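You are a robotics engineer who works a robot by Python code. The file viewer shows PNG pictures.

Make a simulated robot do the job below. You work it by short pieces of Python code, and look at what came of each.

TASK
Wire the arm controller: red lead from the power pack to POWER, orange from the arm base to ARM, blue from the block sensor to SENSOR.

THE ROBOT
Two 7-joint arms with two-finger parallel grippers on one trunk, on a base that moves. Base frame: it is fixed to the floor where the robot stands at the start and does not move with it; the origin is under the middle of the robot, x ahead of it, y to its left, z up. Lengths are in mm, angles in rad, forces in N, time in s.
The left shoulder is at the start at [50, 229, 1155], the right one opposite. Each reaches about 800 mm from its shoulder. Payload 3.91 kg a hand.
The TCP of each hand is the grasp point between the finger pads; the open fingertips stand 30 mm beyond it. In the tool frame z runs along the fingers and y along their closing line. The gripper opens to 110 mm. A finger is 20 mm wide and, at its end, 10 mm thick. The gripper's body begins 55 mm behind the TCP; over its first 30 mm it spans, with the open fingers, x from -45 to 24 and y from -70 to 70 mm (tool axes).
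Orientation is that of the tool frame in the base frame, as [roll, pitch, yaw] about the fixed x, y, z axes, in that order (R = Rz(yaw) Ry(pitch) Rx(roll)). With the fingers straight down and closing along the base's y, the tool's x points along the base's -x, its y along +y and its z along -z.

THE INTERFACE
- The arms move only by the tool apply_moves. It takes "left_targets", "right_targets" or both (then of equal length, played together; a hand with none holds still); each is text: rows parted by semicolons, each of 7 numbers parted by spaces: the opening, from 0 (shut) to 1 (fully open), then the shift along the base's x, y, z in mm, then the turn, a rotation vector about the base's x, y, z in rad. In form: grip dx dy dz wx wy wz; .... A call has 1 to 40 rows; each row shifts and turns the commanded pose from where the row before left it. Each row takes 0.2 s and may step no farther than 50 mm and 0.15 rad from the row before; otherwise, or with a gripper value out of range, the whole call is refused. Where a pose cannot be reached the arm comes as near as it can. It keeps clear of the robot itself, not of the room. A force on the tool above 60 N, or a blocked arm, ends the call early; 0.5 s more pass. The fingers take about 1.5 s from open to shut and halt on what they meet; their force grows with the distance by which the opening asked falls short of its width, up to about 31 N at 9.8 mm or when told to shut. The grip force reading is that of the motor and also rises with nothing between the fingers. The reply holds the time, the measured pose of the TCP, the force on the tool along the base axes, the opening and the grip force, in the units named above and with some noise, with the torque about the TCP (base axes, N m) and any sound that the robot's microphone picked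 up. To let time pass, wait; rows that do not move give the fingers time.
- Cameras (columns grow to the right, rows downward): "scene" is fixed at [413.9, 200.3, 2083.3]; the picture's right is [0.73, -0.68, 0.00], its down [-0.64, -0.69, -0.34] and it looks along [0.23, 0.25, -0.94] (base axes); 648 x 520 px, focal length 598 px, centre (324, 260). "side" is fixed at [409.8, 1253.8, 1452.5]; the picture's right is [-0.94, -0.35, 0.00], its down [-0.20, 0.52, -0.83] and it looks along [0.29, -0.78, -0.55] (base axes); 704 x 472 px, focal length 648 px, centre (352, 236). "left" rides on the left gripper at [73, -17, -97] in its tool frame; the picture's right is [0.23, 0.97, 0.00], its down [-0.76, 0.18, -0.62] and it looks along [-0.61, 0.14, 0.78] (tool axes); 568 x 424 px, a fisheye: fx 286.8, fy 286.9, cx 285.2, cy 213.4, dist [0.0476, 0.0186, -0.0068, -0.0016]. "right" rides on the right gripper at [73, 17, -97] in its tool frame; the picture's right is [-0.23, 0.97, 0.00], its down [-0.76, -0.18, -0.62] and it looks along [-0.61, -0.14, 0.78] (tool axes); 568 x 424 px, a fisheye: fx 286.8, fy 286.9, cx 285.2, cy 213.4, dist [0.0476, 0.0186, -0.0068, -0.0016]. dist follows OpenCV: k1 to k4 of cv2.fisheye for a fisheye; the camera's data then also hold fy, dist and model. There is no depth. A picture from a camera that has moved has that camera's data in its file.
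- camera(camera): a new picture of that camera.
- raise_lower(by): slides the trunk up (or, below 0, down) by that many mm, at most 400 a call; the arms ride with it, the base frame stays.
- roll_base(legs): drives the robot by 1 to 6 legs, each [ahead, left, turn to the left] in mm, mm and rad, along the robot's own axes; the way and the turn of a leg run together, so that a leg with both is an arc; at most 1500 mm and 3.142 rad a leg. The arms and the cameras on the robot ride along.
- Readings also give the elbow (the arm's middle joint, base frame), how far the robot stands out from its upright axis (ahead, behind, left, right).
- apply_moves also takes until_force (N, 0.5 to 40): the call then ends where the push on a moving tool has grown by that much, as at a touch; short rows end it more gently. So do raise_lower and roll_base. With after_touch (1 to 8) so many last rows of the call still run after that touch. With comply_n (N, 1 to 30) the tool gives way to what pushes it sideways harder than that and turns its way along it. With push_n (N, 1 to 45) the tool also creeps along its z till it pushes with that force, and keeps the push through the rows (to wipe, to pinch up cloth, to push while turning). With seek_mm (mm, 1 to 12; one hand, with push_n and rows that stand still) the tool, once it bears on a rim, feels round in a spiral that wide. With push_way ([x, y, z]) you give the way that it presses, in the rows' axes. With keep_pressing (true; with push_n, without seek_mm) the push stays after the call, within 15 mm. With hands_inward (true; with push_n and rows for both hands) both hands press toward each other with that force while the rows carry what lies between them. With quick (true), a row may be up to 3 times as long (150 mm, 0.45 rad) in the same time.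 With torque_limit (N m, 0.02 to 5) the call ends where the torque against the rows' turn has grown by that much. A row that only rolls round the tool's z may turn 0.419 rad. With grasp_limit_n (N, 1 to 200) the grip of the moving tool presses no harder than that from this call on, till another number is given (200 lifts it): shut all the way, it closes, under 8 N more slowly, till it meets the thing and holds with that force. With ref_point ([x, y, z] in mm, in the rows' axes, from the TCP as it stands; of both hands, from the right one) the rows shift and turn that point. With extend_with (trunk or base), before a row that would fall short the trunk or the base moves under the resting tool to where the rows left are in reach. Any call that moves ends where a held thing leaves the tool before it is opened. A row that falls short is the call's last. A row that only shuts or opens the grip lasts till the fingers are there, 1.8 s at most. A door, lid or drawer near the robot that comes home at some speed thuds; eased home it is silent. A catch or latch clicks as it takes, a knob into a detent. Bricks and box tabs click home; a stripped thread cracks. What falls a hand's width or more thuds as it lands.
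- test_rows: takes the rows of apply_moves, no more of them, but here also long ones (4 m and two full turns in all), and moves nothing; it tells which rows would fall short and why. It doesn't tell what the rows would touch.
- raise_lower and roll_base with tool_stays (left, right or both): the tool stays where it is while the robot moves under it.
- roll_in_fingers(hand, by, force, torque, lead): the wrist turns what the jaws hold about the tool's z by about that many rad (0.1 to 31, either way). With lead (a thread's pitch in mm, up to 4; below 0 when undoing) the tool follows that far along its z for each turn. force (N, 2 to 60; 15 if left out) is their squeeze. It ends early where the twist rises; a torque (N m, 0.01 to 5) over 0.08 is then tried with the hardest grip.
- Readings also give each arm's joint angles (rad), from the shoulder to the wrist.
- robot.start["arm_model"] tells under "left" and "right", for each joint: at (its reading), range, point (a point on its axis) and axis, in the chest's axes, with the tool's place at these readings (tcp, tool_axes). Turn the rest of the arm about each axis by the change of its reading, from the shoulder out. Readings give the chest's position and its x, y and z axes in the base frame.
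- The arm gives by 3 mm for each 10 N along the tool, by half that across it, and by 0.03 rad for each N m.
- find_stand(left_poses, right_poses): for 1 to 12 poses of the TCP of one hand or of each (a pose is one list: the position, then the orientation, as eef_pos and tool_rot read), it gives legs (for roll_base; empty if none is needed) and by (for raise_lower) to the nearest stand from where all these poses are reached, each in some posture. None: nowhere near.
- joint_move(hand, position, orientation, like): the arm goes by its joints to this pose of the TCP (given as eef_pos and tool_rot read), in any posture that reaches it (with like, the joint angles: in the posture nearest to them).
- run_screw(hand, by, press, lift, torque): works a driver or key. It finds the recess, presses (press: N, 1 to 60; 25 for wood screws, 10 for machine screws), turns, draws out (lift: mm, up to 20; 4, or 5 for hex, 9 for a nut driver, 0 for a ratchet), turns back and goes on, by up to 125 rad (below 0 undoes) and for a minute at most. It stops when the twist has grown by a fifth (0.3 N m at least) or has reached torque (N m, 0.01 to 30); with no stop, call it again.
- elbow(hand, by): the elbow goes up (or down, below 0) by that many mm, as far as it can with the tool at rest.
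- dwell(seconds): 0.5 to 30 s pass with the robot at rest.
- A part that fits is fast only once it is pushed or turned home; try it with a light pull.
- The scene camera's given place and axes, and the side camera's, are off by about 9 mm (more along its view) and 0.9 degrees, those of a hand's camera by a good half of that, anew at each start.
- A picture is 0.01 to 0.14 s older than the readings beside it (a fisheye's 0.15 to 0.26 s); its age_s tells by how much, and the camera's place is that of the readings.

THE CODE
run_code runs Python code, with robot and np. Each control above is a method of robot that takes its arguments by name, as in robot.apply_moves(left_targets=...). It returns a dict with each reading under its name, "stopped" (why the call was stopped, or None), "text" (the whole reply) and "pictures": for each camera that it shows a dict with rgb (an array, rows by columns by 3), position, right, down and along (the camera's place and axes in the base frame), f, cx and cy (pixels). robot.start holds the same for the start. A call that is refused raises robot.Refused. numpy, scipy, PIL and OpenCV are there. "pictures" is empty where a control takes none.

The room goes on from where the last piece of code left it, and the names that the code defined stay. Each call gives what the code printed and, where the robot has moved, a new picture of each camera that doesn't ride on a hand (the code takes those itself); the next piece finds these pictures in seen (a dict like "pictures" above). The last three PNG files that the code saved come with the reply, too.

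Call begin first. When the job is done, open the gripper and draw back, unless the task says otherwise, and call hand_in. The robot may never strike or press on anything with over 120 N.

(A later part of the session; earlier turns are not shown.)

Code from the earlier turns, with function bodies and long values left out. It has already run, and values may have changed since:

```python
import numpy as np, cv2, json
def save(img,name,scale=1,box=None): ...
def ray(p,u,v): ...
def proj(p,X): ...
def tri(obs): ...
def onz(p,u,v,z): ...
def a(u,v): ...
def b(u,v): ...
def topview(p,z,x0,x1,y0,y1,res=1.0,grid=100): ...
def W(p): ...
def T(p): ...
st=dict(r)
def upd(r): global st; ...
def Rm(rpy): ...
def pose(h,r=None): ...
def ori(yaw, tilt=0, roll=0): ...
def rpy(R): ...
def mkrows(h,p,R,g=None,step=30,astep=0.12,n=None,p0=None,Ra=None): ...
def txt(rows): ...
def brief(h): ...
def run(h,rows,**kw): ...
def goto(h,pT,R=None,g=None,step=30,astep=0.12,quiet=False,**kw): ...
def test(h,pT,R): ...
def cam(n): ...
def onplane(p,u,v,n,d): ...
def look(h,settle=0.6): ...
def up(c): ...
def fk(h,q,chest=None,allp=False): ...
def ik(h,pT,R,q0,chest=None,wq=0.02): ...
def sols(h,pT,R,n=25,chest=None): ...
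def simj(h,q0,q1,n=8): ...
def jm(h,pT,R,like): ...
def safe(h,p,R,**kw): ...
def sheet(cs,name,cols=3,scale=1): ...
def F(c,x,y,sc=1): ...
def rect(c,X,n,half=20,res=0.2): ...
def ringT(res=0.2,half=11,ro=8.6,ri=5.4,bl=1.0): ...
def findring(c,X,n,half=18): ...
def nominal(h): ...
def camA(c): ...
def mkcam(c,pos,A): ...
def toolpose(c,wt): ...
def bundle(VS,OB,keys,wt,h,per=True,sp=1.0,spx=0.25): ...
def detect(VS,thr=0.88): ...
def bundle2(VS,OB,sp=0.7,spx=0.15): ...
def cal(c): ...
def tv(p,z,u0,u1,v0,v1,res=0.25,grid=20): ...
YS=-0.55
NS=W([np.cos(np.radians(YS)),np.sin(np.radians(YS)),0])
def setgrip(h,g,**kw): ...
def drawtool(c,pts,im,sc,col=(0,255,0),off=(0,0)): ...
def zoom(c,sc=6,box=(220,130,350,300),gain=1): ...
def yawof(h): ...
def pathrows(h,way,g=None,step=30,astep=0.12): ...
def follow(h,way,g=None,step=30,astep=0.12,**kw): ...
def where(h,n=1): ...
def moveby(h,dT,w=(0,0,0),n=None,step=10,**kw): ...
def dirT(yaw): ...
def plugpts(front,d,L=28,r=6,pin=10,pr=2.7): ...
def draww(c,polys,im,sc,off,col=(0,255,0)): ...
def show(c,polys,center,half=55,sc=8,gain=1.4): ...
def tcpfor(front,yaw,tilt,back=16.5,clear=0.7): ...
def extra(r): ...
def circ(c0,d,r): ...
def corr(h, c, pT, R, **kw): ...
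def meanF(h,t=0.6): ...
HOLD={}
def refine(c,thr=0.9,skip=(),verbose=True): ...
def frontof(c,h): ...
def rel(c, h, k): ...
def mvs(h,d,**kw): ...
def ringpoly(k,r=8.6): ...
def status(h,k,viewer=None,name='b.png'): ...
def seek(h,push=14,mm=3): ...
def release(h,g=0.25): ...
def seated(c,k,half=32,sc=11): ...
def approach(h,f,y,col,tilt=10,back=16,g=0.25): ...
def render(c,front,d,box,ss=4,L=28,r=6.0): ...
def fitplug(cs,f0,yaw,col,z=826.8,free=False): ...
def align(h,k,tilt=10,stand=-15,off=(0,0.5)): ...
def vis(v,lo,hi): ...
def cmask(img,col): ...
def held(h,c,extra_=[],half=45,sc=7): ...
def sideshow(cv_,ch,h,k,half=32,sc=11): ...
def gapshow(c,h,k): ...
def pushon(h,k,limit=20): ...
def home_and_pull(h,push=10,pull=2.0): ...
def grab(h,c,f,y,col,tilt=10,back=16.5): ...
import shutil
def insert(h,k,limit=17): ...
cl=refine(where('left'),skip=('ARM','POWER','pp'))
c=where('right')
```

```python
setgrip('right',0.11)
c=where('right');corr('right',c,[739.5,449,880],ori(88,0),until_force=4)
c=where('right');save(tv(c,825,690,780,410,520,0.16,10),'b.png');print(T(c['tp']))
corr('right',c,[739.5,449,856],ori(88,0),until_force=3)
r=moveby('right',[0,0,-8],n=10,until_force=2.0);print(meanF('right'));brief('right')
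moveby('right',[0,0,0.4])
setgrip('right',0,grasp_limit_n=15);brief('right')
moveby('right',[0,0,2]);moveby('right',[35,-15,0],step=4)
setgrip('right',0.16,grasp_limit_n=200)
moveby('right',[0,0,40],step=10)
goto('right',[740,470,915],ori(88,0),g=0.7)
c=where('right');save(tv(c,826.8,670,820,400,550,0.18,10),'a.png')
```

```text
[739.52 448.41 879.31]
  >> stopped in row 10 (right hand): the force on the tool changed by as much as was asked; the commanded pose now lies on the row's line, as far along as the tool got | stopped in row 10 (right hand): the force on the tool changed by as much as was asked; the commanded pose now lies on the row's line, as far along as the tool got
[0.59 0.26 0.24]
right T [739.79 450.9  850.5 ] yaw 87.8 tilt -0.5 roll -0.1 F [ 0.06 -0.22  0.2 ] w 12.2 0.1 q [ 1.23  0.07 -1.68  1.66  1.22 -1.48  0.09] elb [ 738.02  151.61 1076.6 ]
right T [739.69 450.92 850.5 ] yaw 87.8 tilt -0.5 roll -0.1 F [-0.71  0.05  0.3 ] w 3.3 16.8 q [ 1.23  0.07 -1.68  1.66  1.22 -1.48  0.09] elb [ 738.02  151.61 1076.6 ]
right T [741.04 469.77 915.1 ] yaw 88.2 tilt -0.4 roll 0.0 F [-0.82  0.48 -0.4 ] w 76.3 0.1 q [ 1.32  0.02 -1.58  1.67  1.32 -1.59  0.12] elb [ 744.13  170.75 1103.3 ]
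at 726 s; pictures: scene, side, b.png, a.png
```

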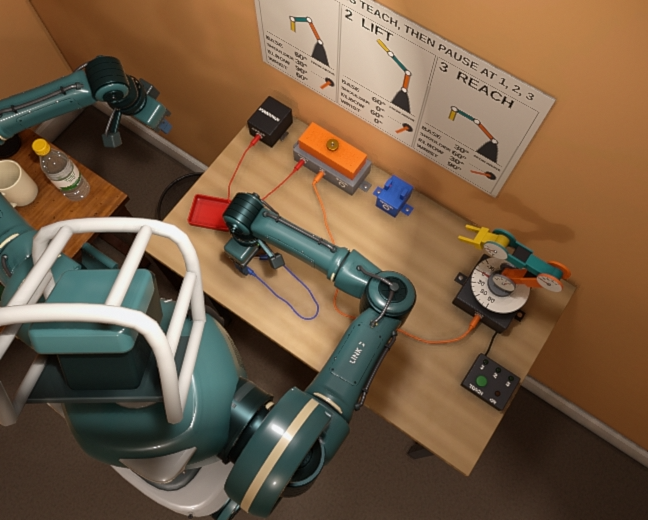

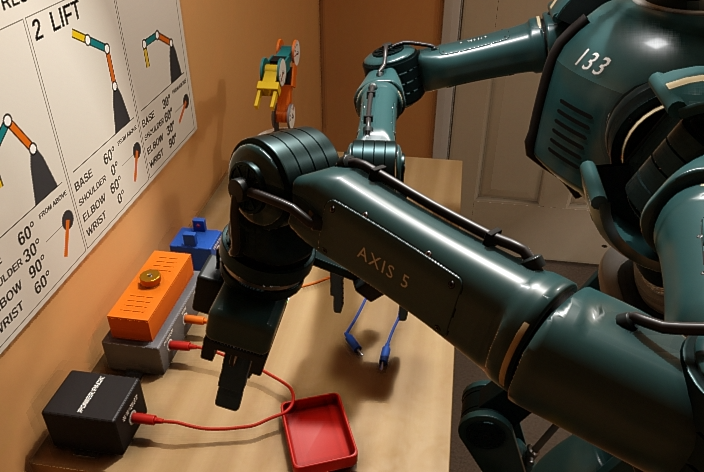

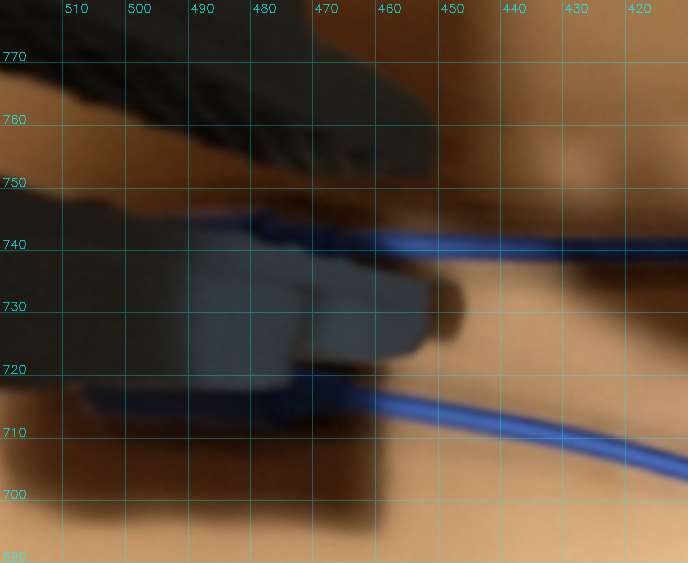

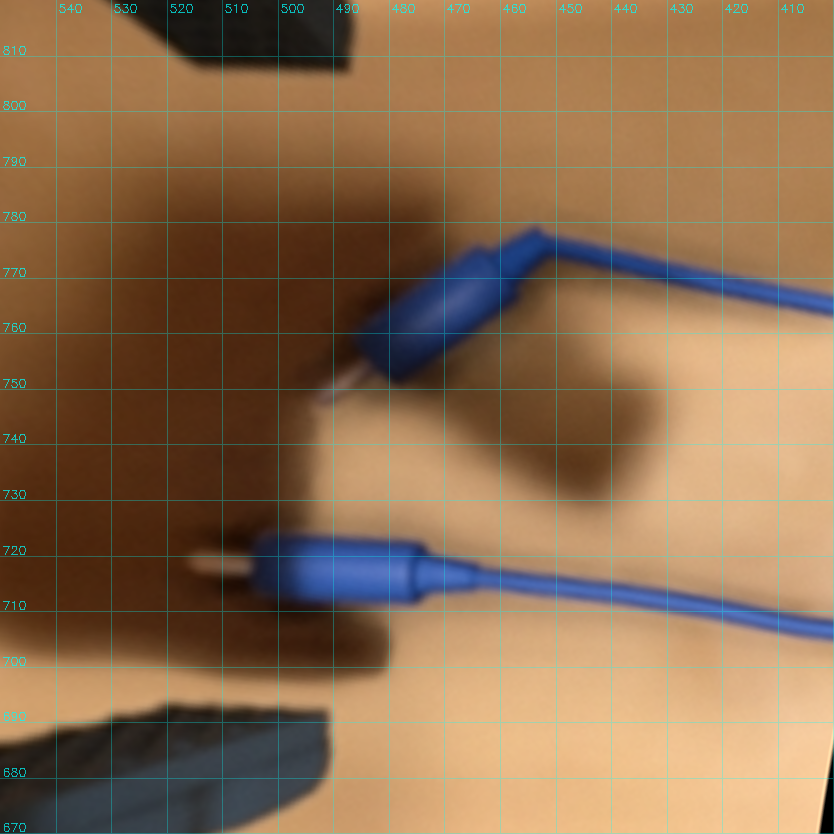

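```python
setgrip('right',0.25)
c,f,y=approach('right',[755.5,481.5],125,'blue',back=16.5)
```

```text
right T [767.32 464.96 884.9 ] yaw 125.1 tilt 10.3 roll -0.2 F [-0.1   0.02 -0.2 ] w 27.4 0.1 q [ 1.27  0.12 -1.59  1.6   1.39 -1.39 -0.7 ] elb [ 744.74  140.22 1089.7 ]
fit [755.44 481.66 826.8 ] yaw 125.8 cost 26.6
fit [755.47 481.41 826.8 ] yaw 126.7 cost 106.0
[768.05 464.5  852.78] [767.5  465.7  866.37]
at 731 s; pictures: scene, side, a.png
```

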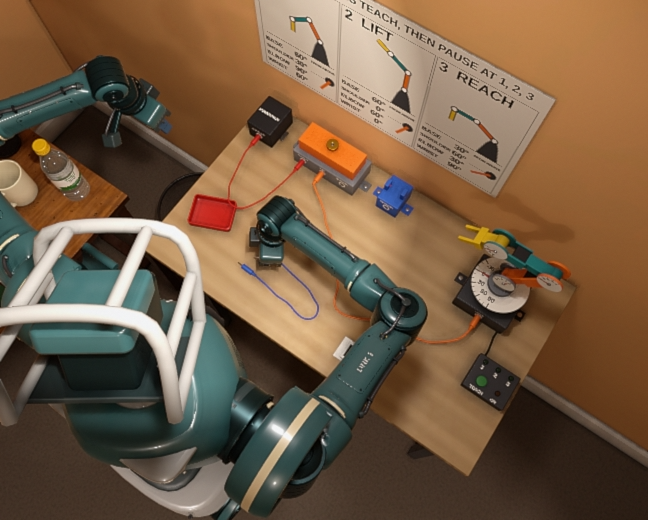

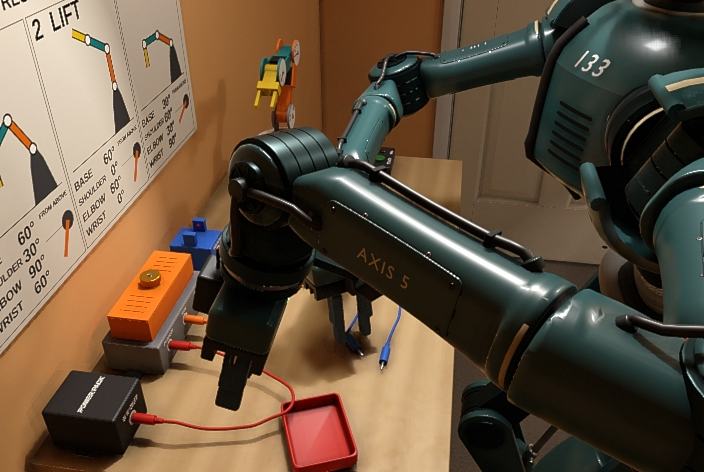

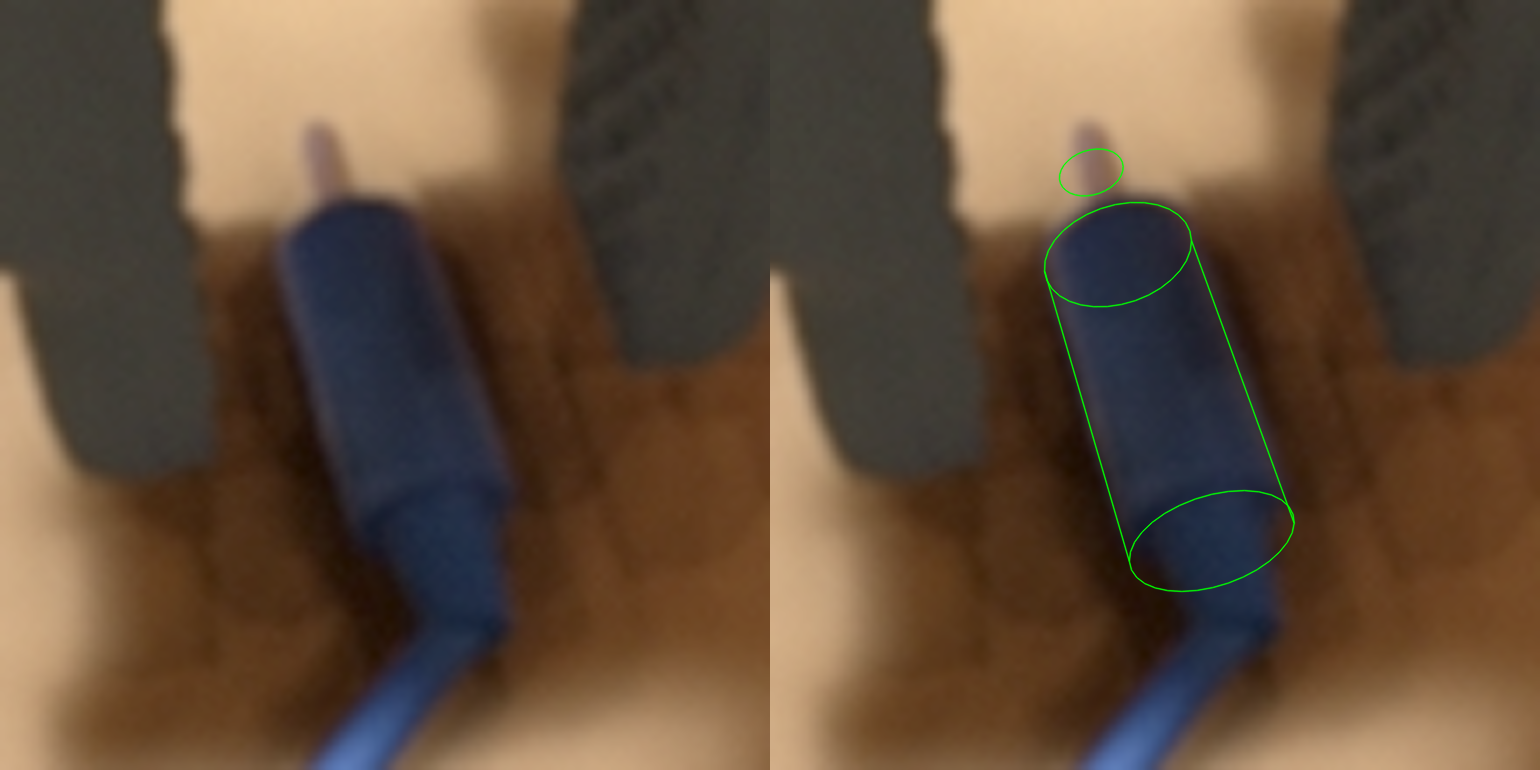

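```python
grab('right',c,f+0.5*dirT(y),y,'blue');shutil.copy('a.png','c.png')
follow('right',[([800,470,910],ori(100,10)),([880,440,915],ori(50,10)),([935,380,905],ori(10,10)),([945,320,885],ori(YS,10))],step=10,astep=0.08,until_force=5)
c=align('right','sen',stand=-19,off=(0,0.3))
c=refine(where('right'),skip=('sen',));print(rel(c,'right','sen'))
save(gapshow(c,'right','sen'),'b.png')
```

```text
>> stopped in row 10 (right hand): the force on the tool changed by as much as was asked; the commanded pose now lies on the row's line, as far along as the tool got | stopped in row 10 (right hand): the force on the tool changed by as much as was asked; the commanded pose now lies on the row's line, as far along as the tool got
touch [-0.15  0.25  0.1 ]
right T [768.17 463.24 851.1 ] yaw 126.8 tilt 9.7 roll 0.3 F [ 0.17 -0.14  1.1 ] w 27.4 0.0 q [ 1.22  0.1  -1.63  1.54  1.35 -1.35 -0.77] elb [ 737.98  144.87 1075.  ]
after [-0.23 -0.27  0.29]
tcp [767.44 463.35 851.55]
fit [755.82 480.01 826.75] yaw 126.3 cost 200.1
right T [768.17 463.24 851.1 ] yaw 126.8 tilt 9.7 roll 0.3 F [ 0.63 -0.85  0.  ] w 10.4 31.3 q [ 1.22  0.1  -1.63  1.54  1.35 -1.35 -0.77] elb [ 737.98  144.87 1075.  ]
in hand [-16.48  -0.81  28.01] [-0.99 -0.01  0.17]
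right T [766.97 464.32 875.6 ] yaw 126.8 tilt 9.7 roll 0.3 F [-0.22 -0.06 -0.1 ] w 10.4 31.3 q [ 1.26  0.11 -1.59  1.57  1.38 -1.39 -0.75] elb [ 739.45  142.7  1083.7 ]
right T [946.64 318.51 884.9 ] yaw -0.3 tilt 10.0 roll 0.0 F [-0.43 -0.11 -0.5 ] w 10.4 30.9 q [ 1.25  0.31 -1.43  1.32  1.12 -1.44  1.01] elb [ 727.99   77.45 1090.9 ]
right T [961.28 312.87 875.2 ] yaw -0.3 tilt 10.0 roll 0.0 F [-0.24 -0.15  0.4 ] w 10.4 30.8 q [ 1.24  0.29 -1.42  1.23  1.11 -1.4   0.95] elb [ 731.65   84.84 1088.2 ]
rings [('SENSOR', 0.96)] shift [-0.21 -0.16 -0.4 ] [-0.07  0.01  0.02] res [-0.01 -0.01]
[-30.51   0.68   1.1 ]
rings [('SENSOR', 0.96)] shift [-0.54 -0.07 -0.65] [-0.11  0.02  0.08] res [-0.01 -0.02]
[-18.84   0.23   0.46]
right T [972.78 312.1  874.2 ] yaw -0.3 tilt 10.0 roll 0.0 F [0.22 0.06 0.  ] w 10.4 31.3 q [ 1.24  0.27 -1.42  1.16  1.12 -1.39  0.91] elb [ 736.05   92.37 1086.9 ]
rings [('SENSOR', 0.96)] shift [-0.54 -0.07 -0.65] [-0.11  0.02  0.08] res [-0.01 -0.02]
[-18.82   0.28   0.46]
at 760 s; pictures: scene, side, c.png, a.png, b.png
```

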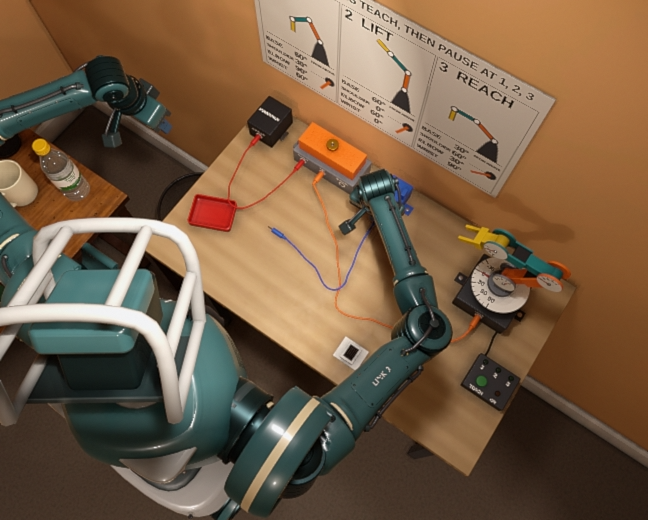

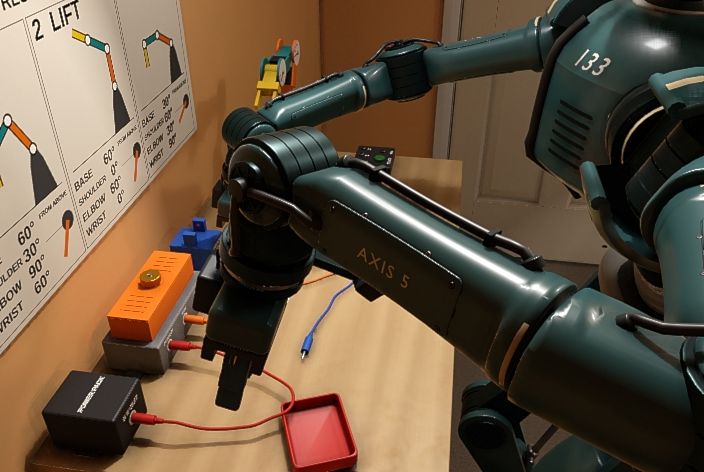

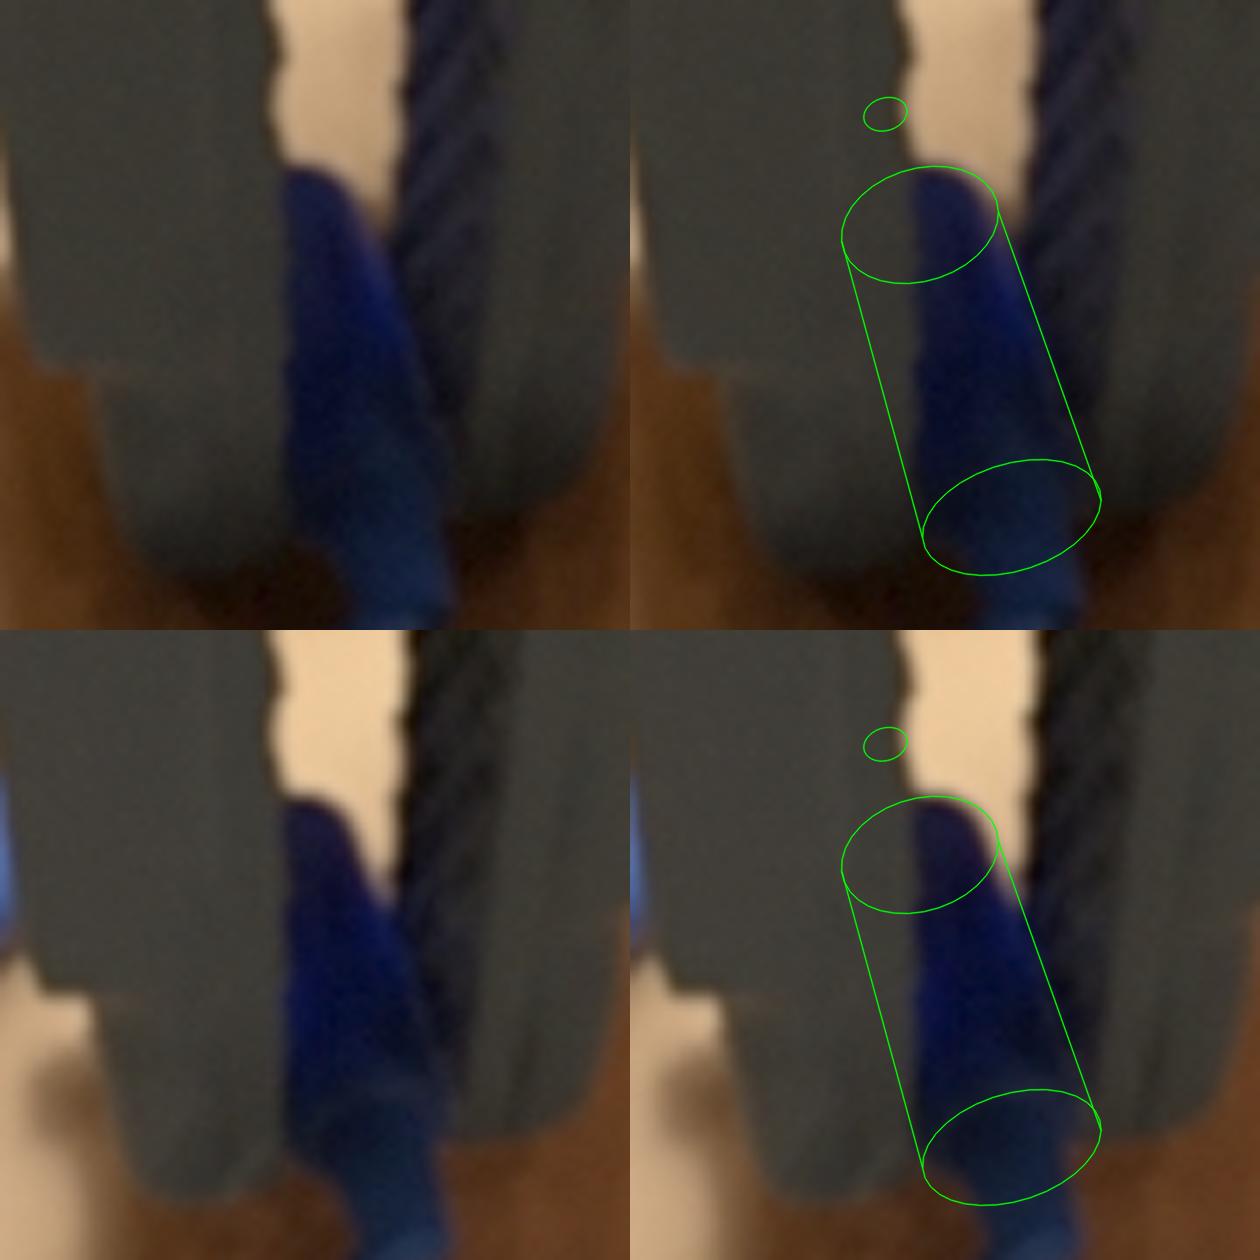

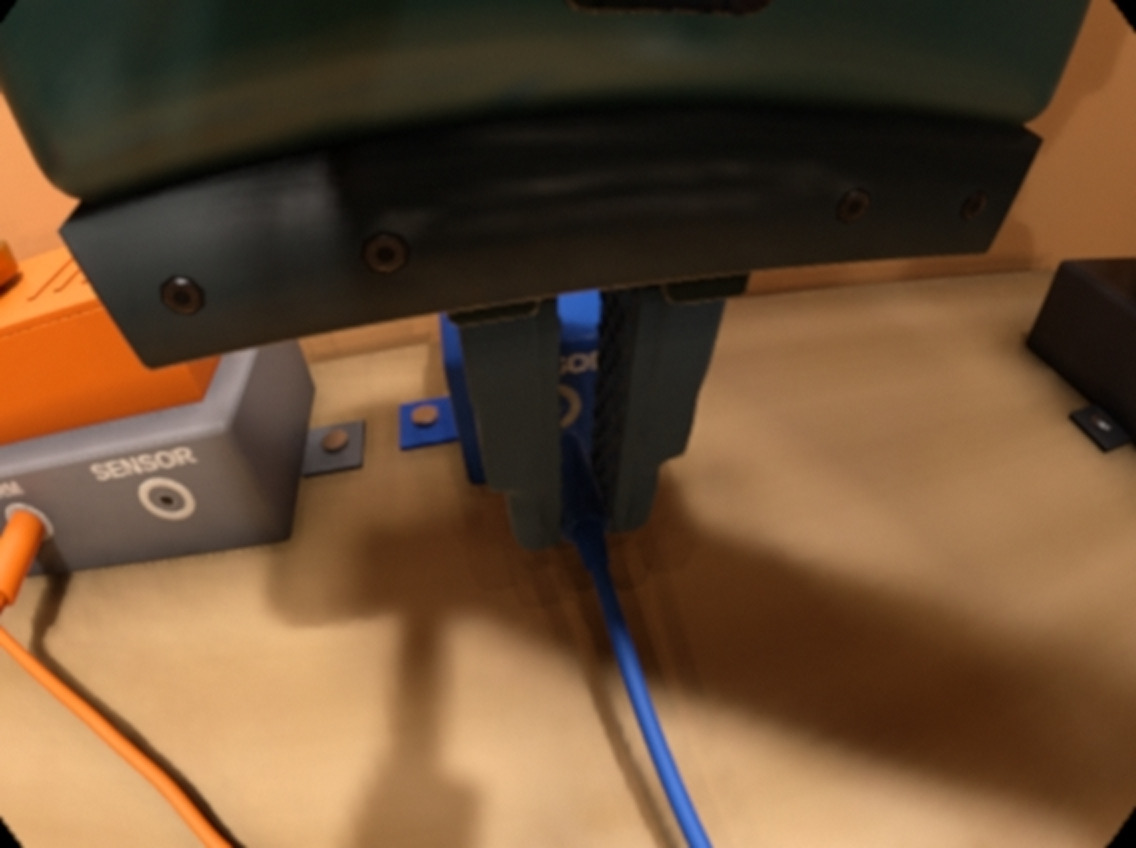

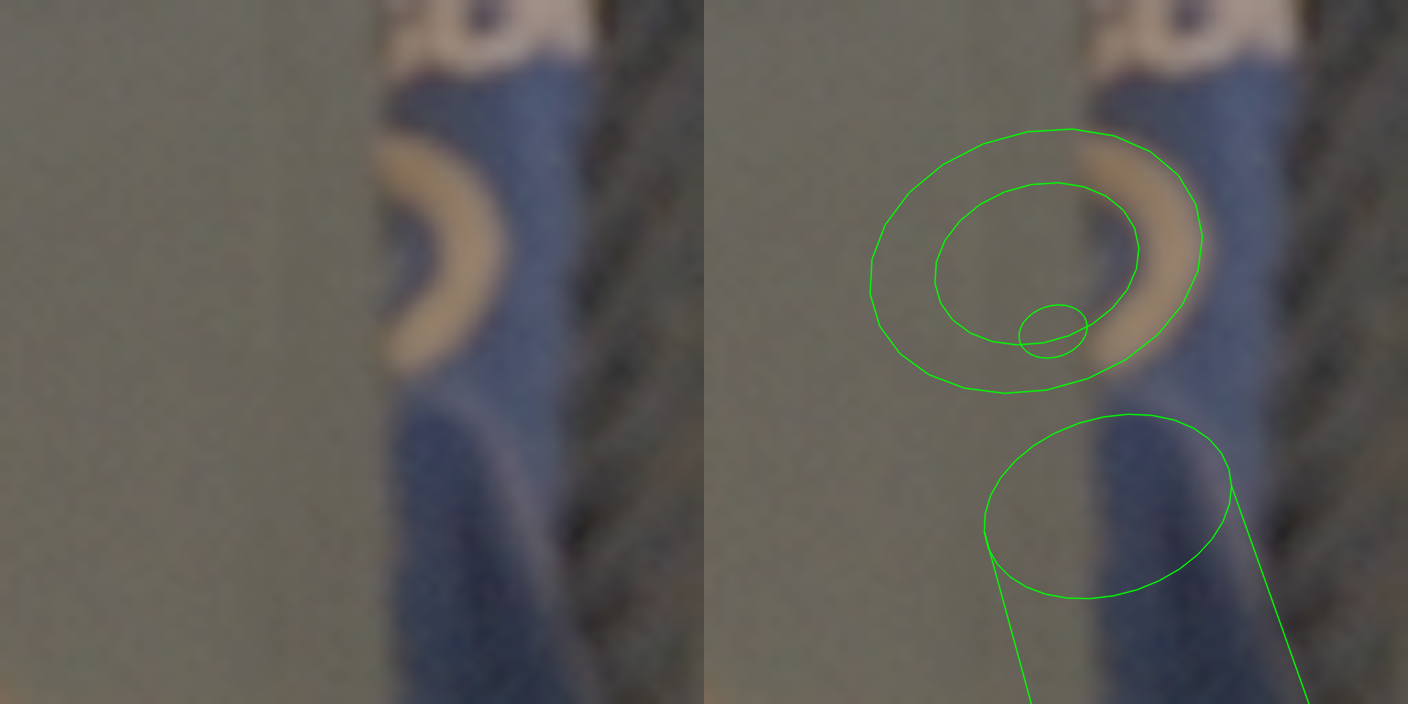

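```python
HOLD['right']['front']+=1.0*HOLD['right']['d']
mvs('right',[0,-0.5,0])
sn=insert('right','sen')
```

```text
start [-16.89  -0.24   0.12]
  >> stopped in row 15 (right hand): the force on the tool changed by as much as was asked; the commanded pose now lies on the row's line, as far along as the tool got | stopped in row 15 (right hand): the force on the tool changed by as much as was asked; the commanded pose now lies on the row's line, as far along as the tool got
depth -12.0 [-0.14 -0.31 -0.06] w 10.4
depth -11.8 [-3.77 -0.94  0.01] w 10.4
depth -9.6 [-4.49 -1.32  0.25] w 10.4
depth -7.4 [-2.86 -1.63  0.49] w 10.4
depth -8.2 [-3.48 -2.12  0.36] w 10.4
depth -6.1 [-5.74 -0.76  0.25] w 10.4
depth -5.0 [-7.81 -1.58  1.28] w 10.4
depth -4.5 [-8.89 -0.82  1.03] w 10.4
depth -4.7 [-11.46  -1.57   1.6 ] w 10.4
  >> None | heard: snap
depth -1.0 [-8.92 -0.25  0.65] w 10.4
right T [989.18 309.86 874.1 ] yaw -0.3 tilt 9.4 roll -0.1 F [-9.16 -0.25  0.4 ] w 10.4 31.0 q [ 1.25  0.22 -1.41  1.04  1.13 -1.38  0.83] elb [ 738.46  107.61 1090.3 ]
end [-2.43 -0.55  0.5 ] snap True
at 784 s; pictures: scene, side, a.png
```

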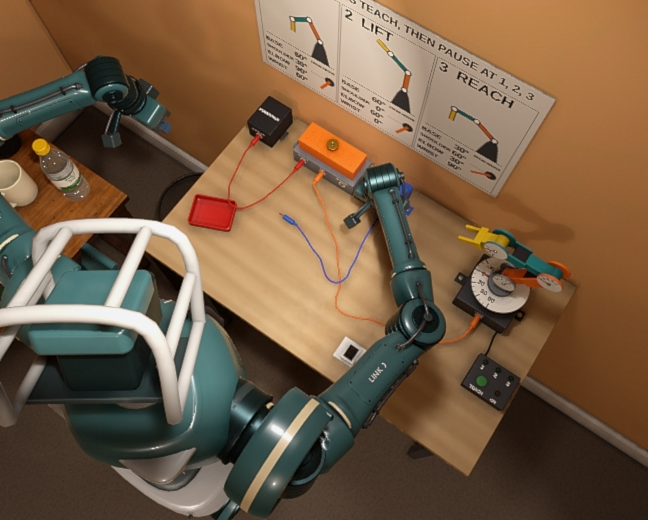

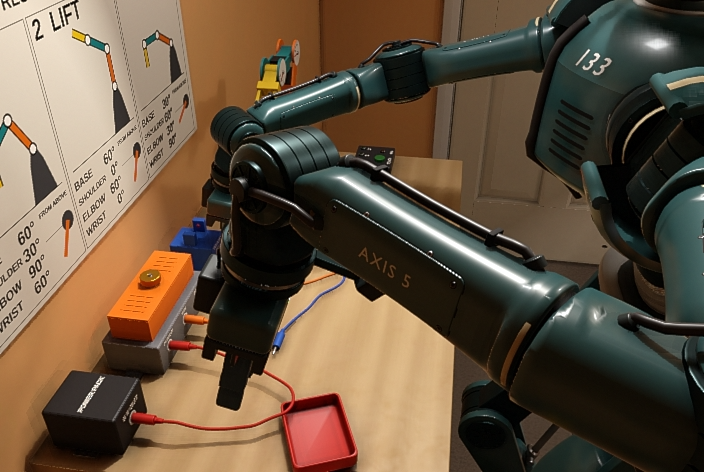

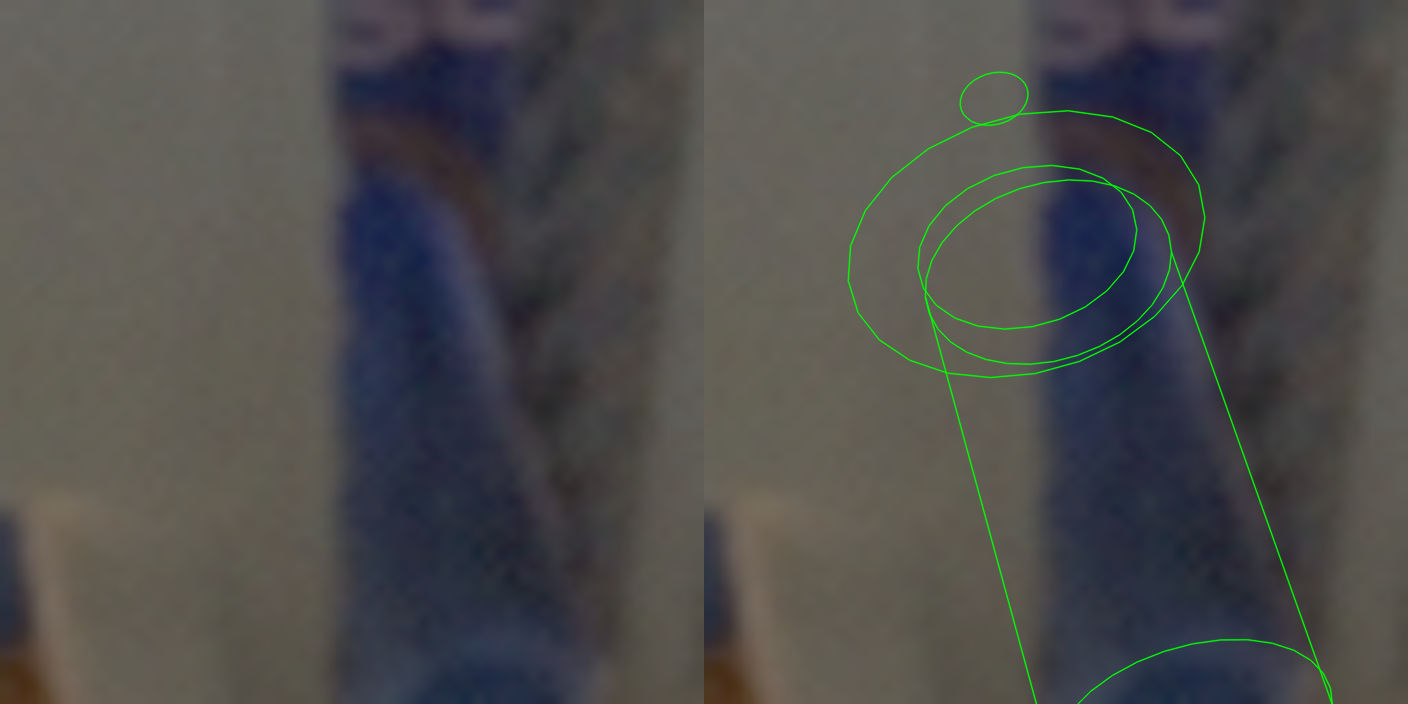

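```python
home_and_pull('right',push=14)
release('right')
cr=refine(where('right'),skip=('sen','ARM'));save(seated(cr,'sen'),'c.png')
follow('right',[([900,370,950],ori(30,10)),([850,450,925],ori(65,5))],g=0.7,step=20,until_force=5)
c=where('right');save(up(c),'a.png',2);save(tv(c,826.8,800,950,400,550,0.18,10),'b.png')
```

```text
push [-15.33  -1.78   1.78] [ 1.29 -0.18 -1.  ]
pull [ 2.79  0.72 -0.3 ] [ 0.74 -0.37 -1.5 ]
rest [-0.99  1.34  0.13] [ 0.84 -0.39 -1.4 ]
[-1.85  1.74 -0.32]
right T [958.89 309.91 927.4 ] yaw -0.8 tilt 10.0 roll 0.2 F [ 0.16  0.27 -0.7 ] w 27.5 0.1 q [ 1.3   0.32 -1.36  1.3   1.15 -1.52  0.97] elb [ 741.91   76.05 1105.4 ]
rings [('SENSOR', 0.94)] shift [-0.66  0.06 -0.49] [-0.09  0.08  0.1 ] res [-0.   -0.03]
right T [848.43 451.58 925.8 ] yaw 65.5 tilt 5.2 roll -0.1 F [ 0.56 -0.23  0.  ] w 76.4 0.0 q [ 1.32  0.08 -1.47  1.41  1.29 -1.52  0.17] elb [ 748.38  154.06 1108.5 ]
at 814 s; pictures: scene, side, c.png, a.png, b.png
```

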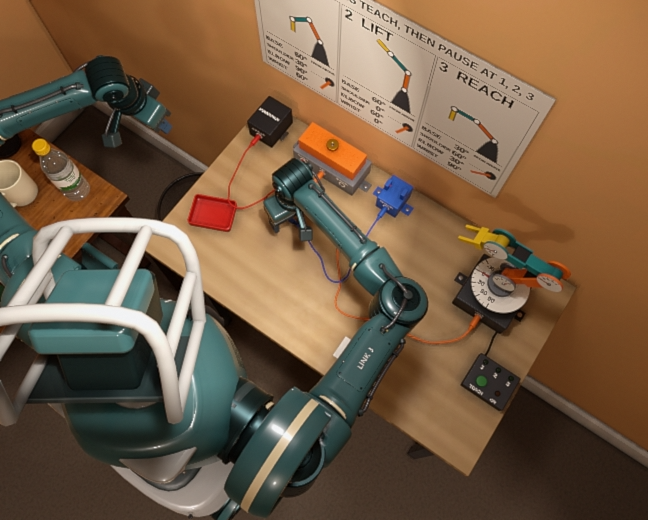

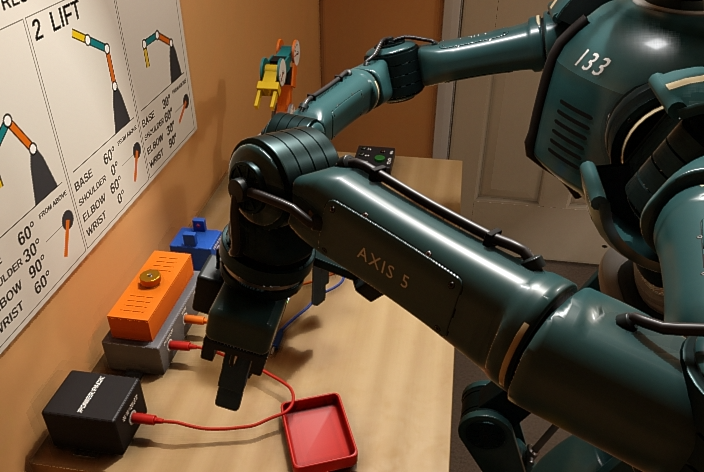

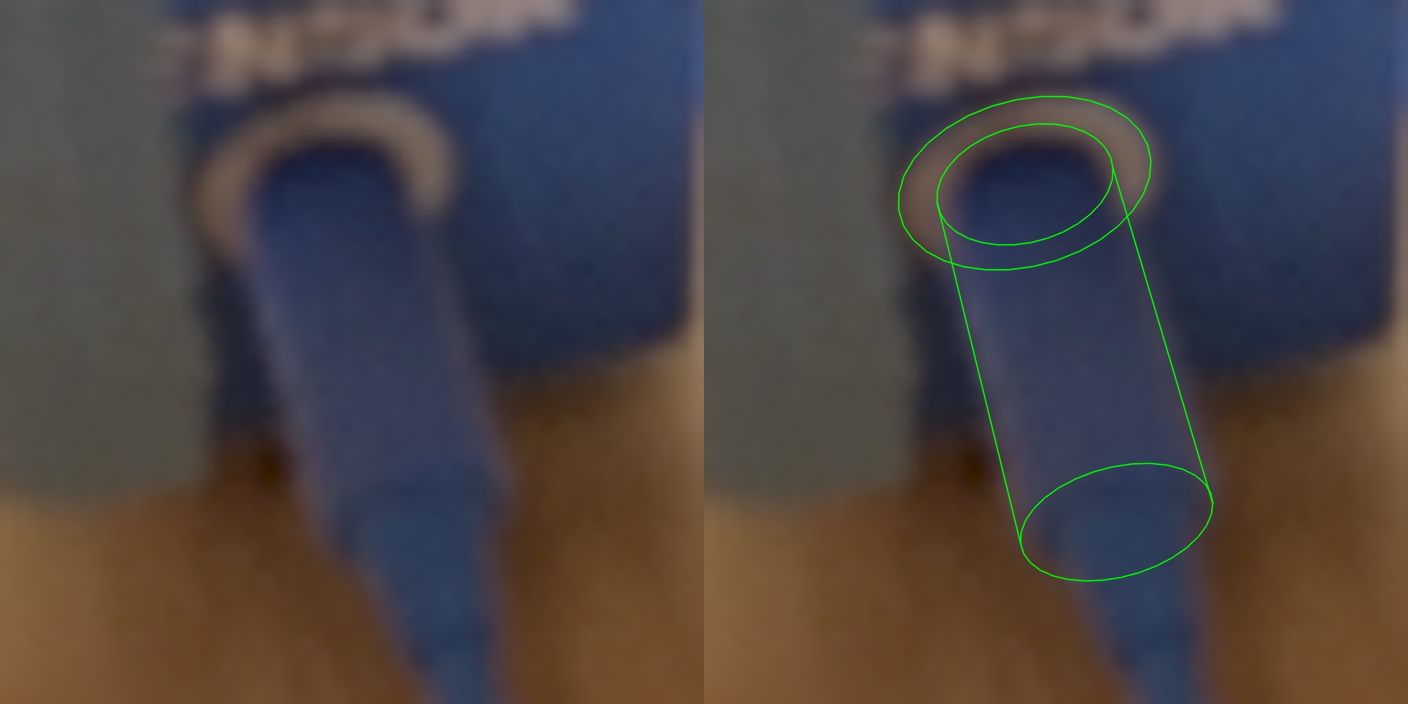

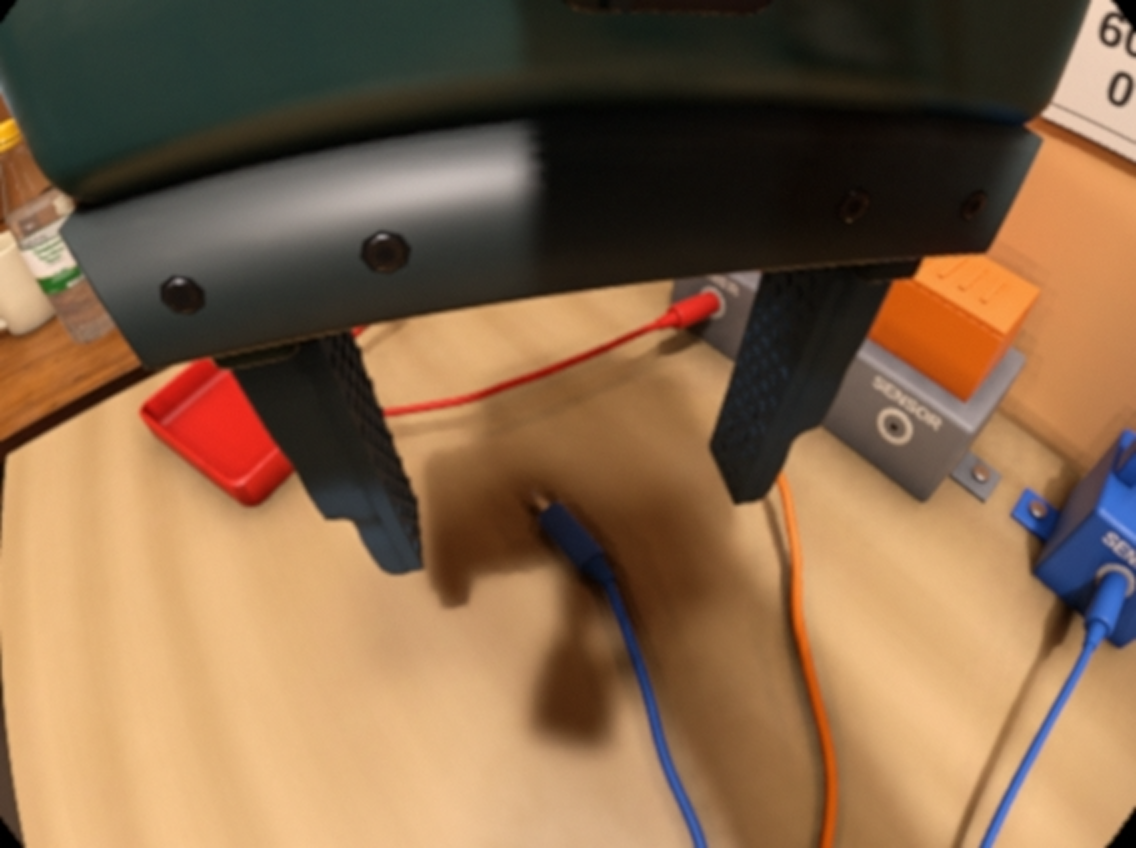

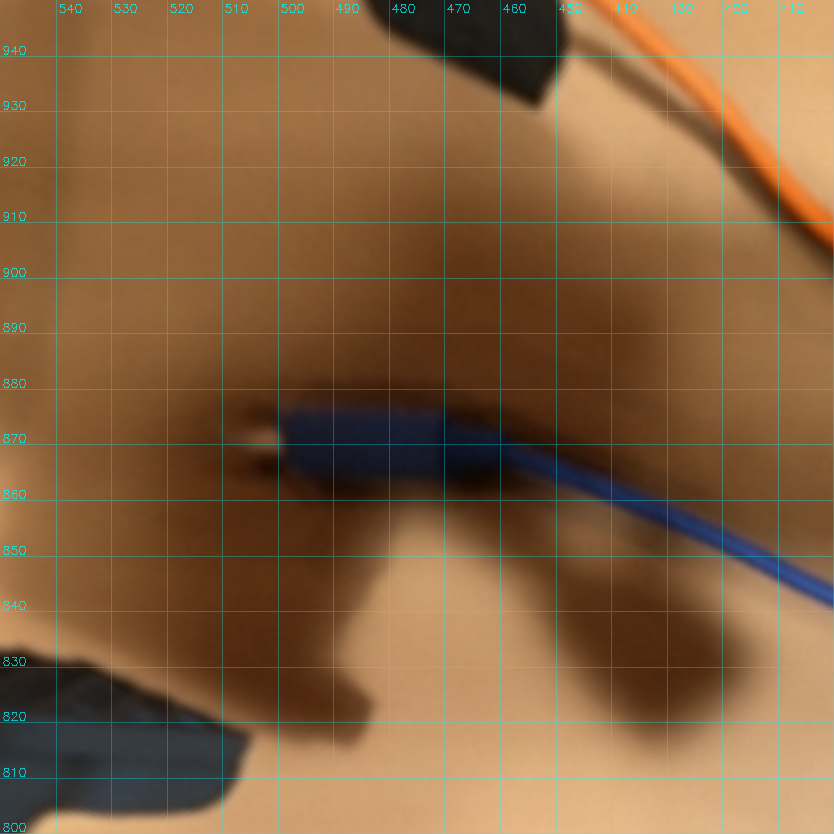

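```python
qq,e=ik('right',[988,426,874],ori(0,10),np.array(st['right_joint angles']));print(qq,e);print(test('right',[988,426,874],ori(0,10)))
setgrip('right',0.25)
c,f,y=approach('right',[870.5,497],89,'blue',back=16.5)
```

```text
[ 1.29 -0.15 -1.46  0.67  1.15 -1.33  0.85] 3.280675585221139e-05
every row is in reach
right T [870.77 475.67 883.2 ] yaw 88.9 tilt 10.2 roll 0.0 F [0.42 0.52 0.8 ] w 27.4 0.1 q [ 1.25  0.01 -1.48  1.21  1.31 -1.37 -0.37] elb [ 741.89  171.75 1089.4 ]
fit [870.17 494.38 826.8 ] yaw 88.0 cost 201.0
fit [870.1  493.45 826.8 ] yaw 87.7 cost 371.1
[869.26 472.39 852.78] [869.26 473.02 867.78]
at 820 s; pictures: scene, side, a.png
```

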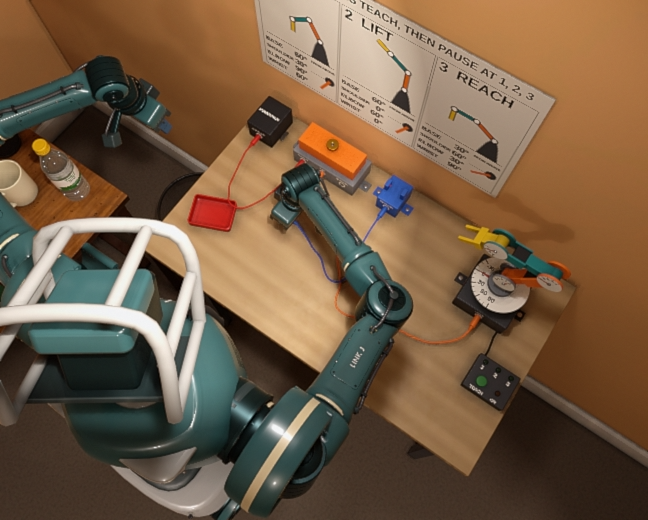

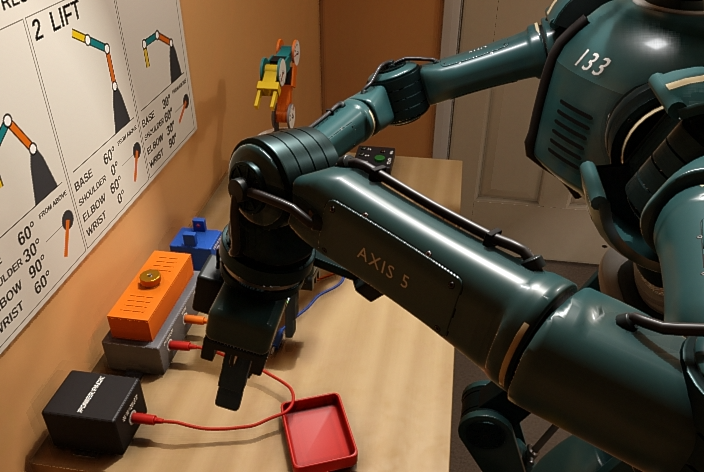

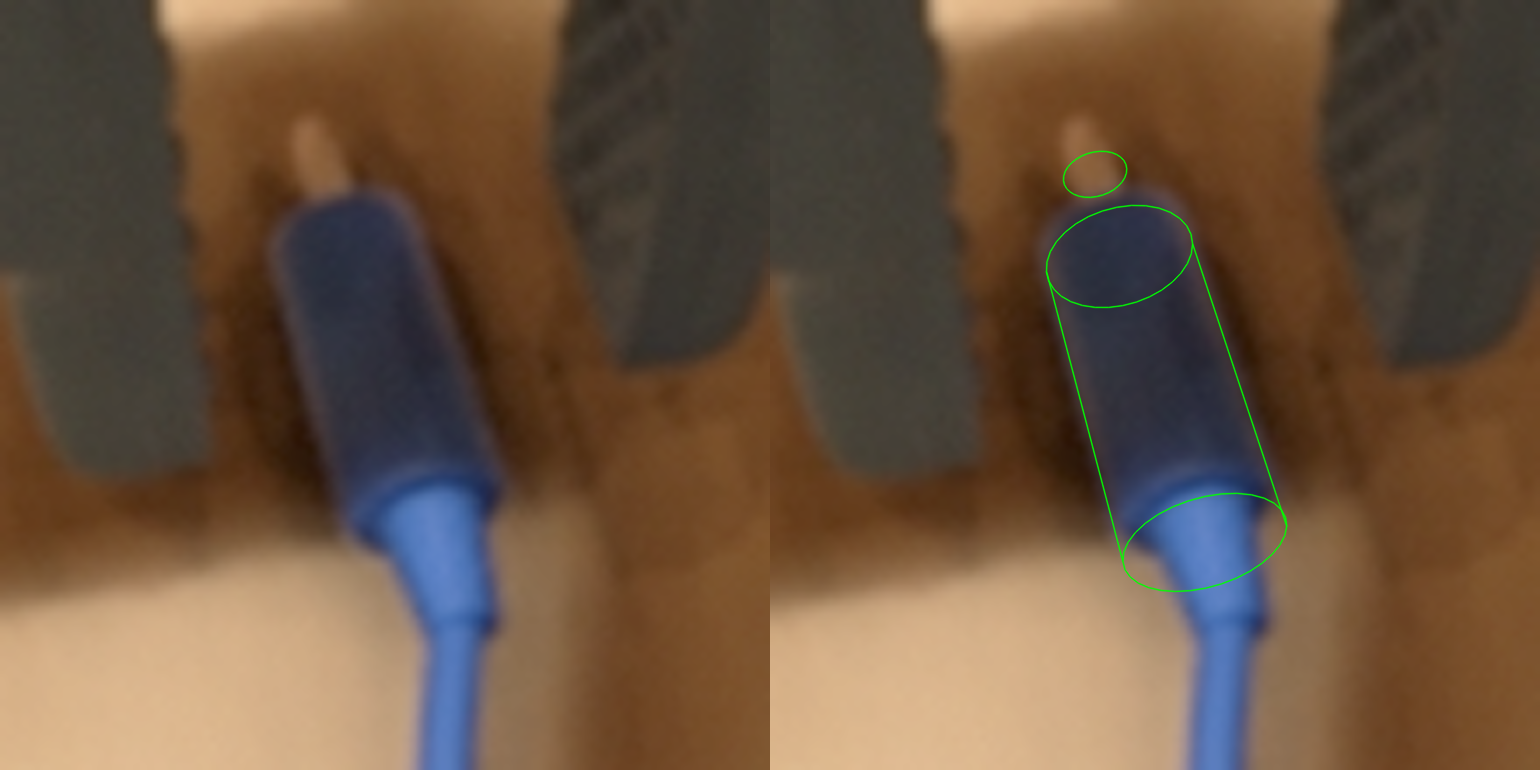

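```python
_cm=cmask
def cmask(img,col):
    if col!='blue': return _cm(img,col)
    f=img.astype(np.float32)+2
    return np.clip((f[...,2]/f[...,0]-0.4)/0.5,0,1)
f,y=fitplug([c],f[:2],y,'blue')
save(show(c,plugpts(W(f),W(dirT(y)),r=6,pin=14,pr=1.75),W(f-14*dirT(y)),55,7),'b.png')
grab('right',c,f,y,'blue')
```

```text
fit [870.09 494.93 826.8 ] yaw 87.9 cost 21.4
  >> stopped in row 9 (right hand): the force on the tool changed by as much as was asked; the commanded pose now lies on the row's line, as far along as the tool got | stopped in row 9 (right hand): the force on the tool changed by as much as was asked; the commanded pose now lies on the row's line, as far along as the tool got
touch [-0.03 -0.17 -0.07]
right T [870.08 474.39 851.1 ] yaw 87.7 tilt 10.1 roll -0.1 F [ 0.17 -0.65 -0.1 ] w 27.4 0.1 q [ 1.21  0.01 -1.53  1.17  1.28 -1.3  -0.37] elb [ 736.34  173.98 1075.7 ]
after [0.14 0.28 0.18]
tcp [870.18 474.97 851.34]
fit [871.38 496.23 826.54] yaw 88.5 cost 31.1
right T [869.83 474.65 851.2 ] yaw 88.2 tilt 9.8 roll -0.1 F [-0.44 -0.62  0.5 ] w 10.6 30.5 q [ 1.21  0.01 -1.53  1.17  1.28 -1.3  -0.37] elb [ 736.34  173.98 1075.7 ]
in hand [-17.29  -0.57  28.03] [-0.99  0.01  0.17]
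right T [871.51 475.31 876.8 ] yaw 88.2 tilt 9.8 roll -0.1 F [0.01 0.51 0.6 ] w 10.6 31.3 q [ 1.24  0.01 -1.5   1.2   1.3  -1.35 -0.35] elb [ 739.99  173.8  1085.  ]
at 829 s; pictures: scene, side, b.png, a.png
```

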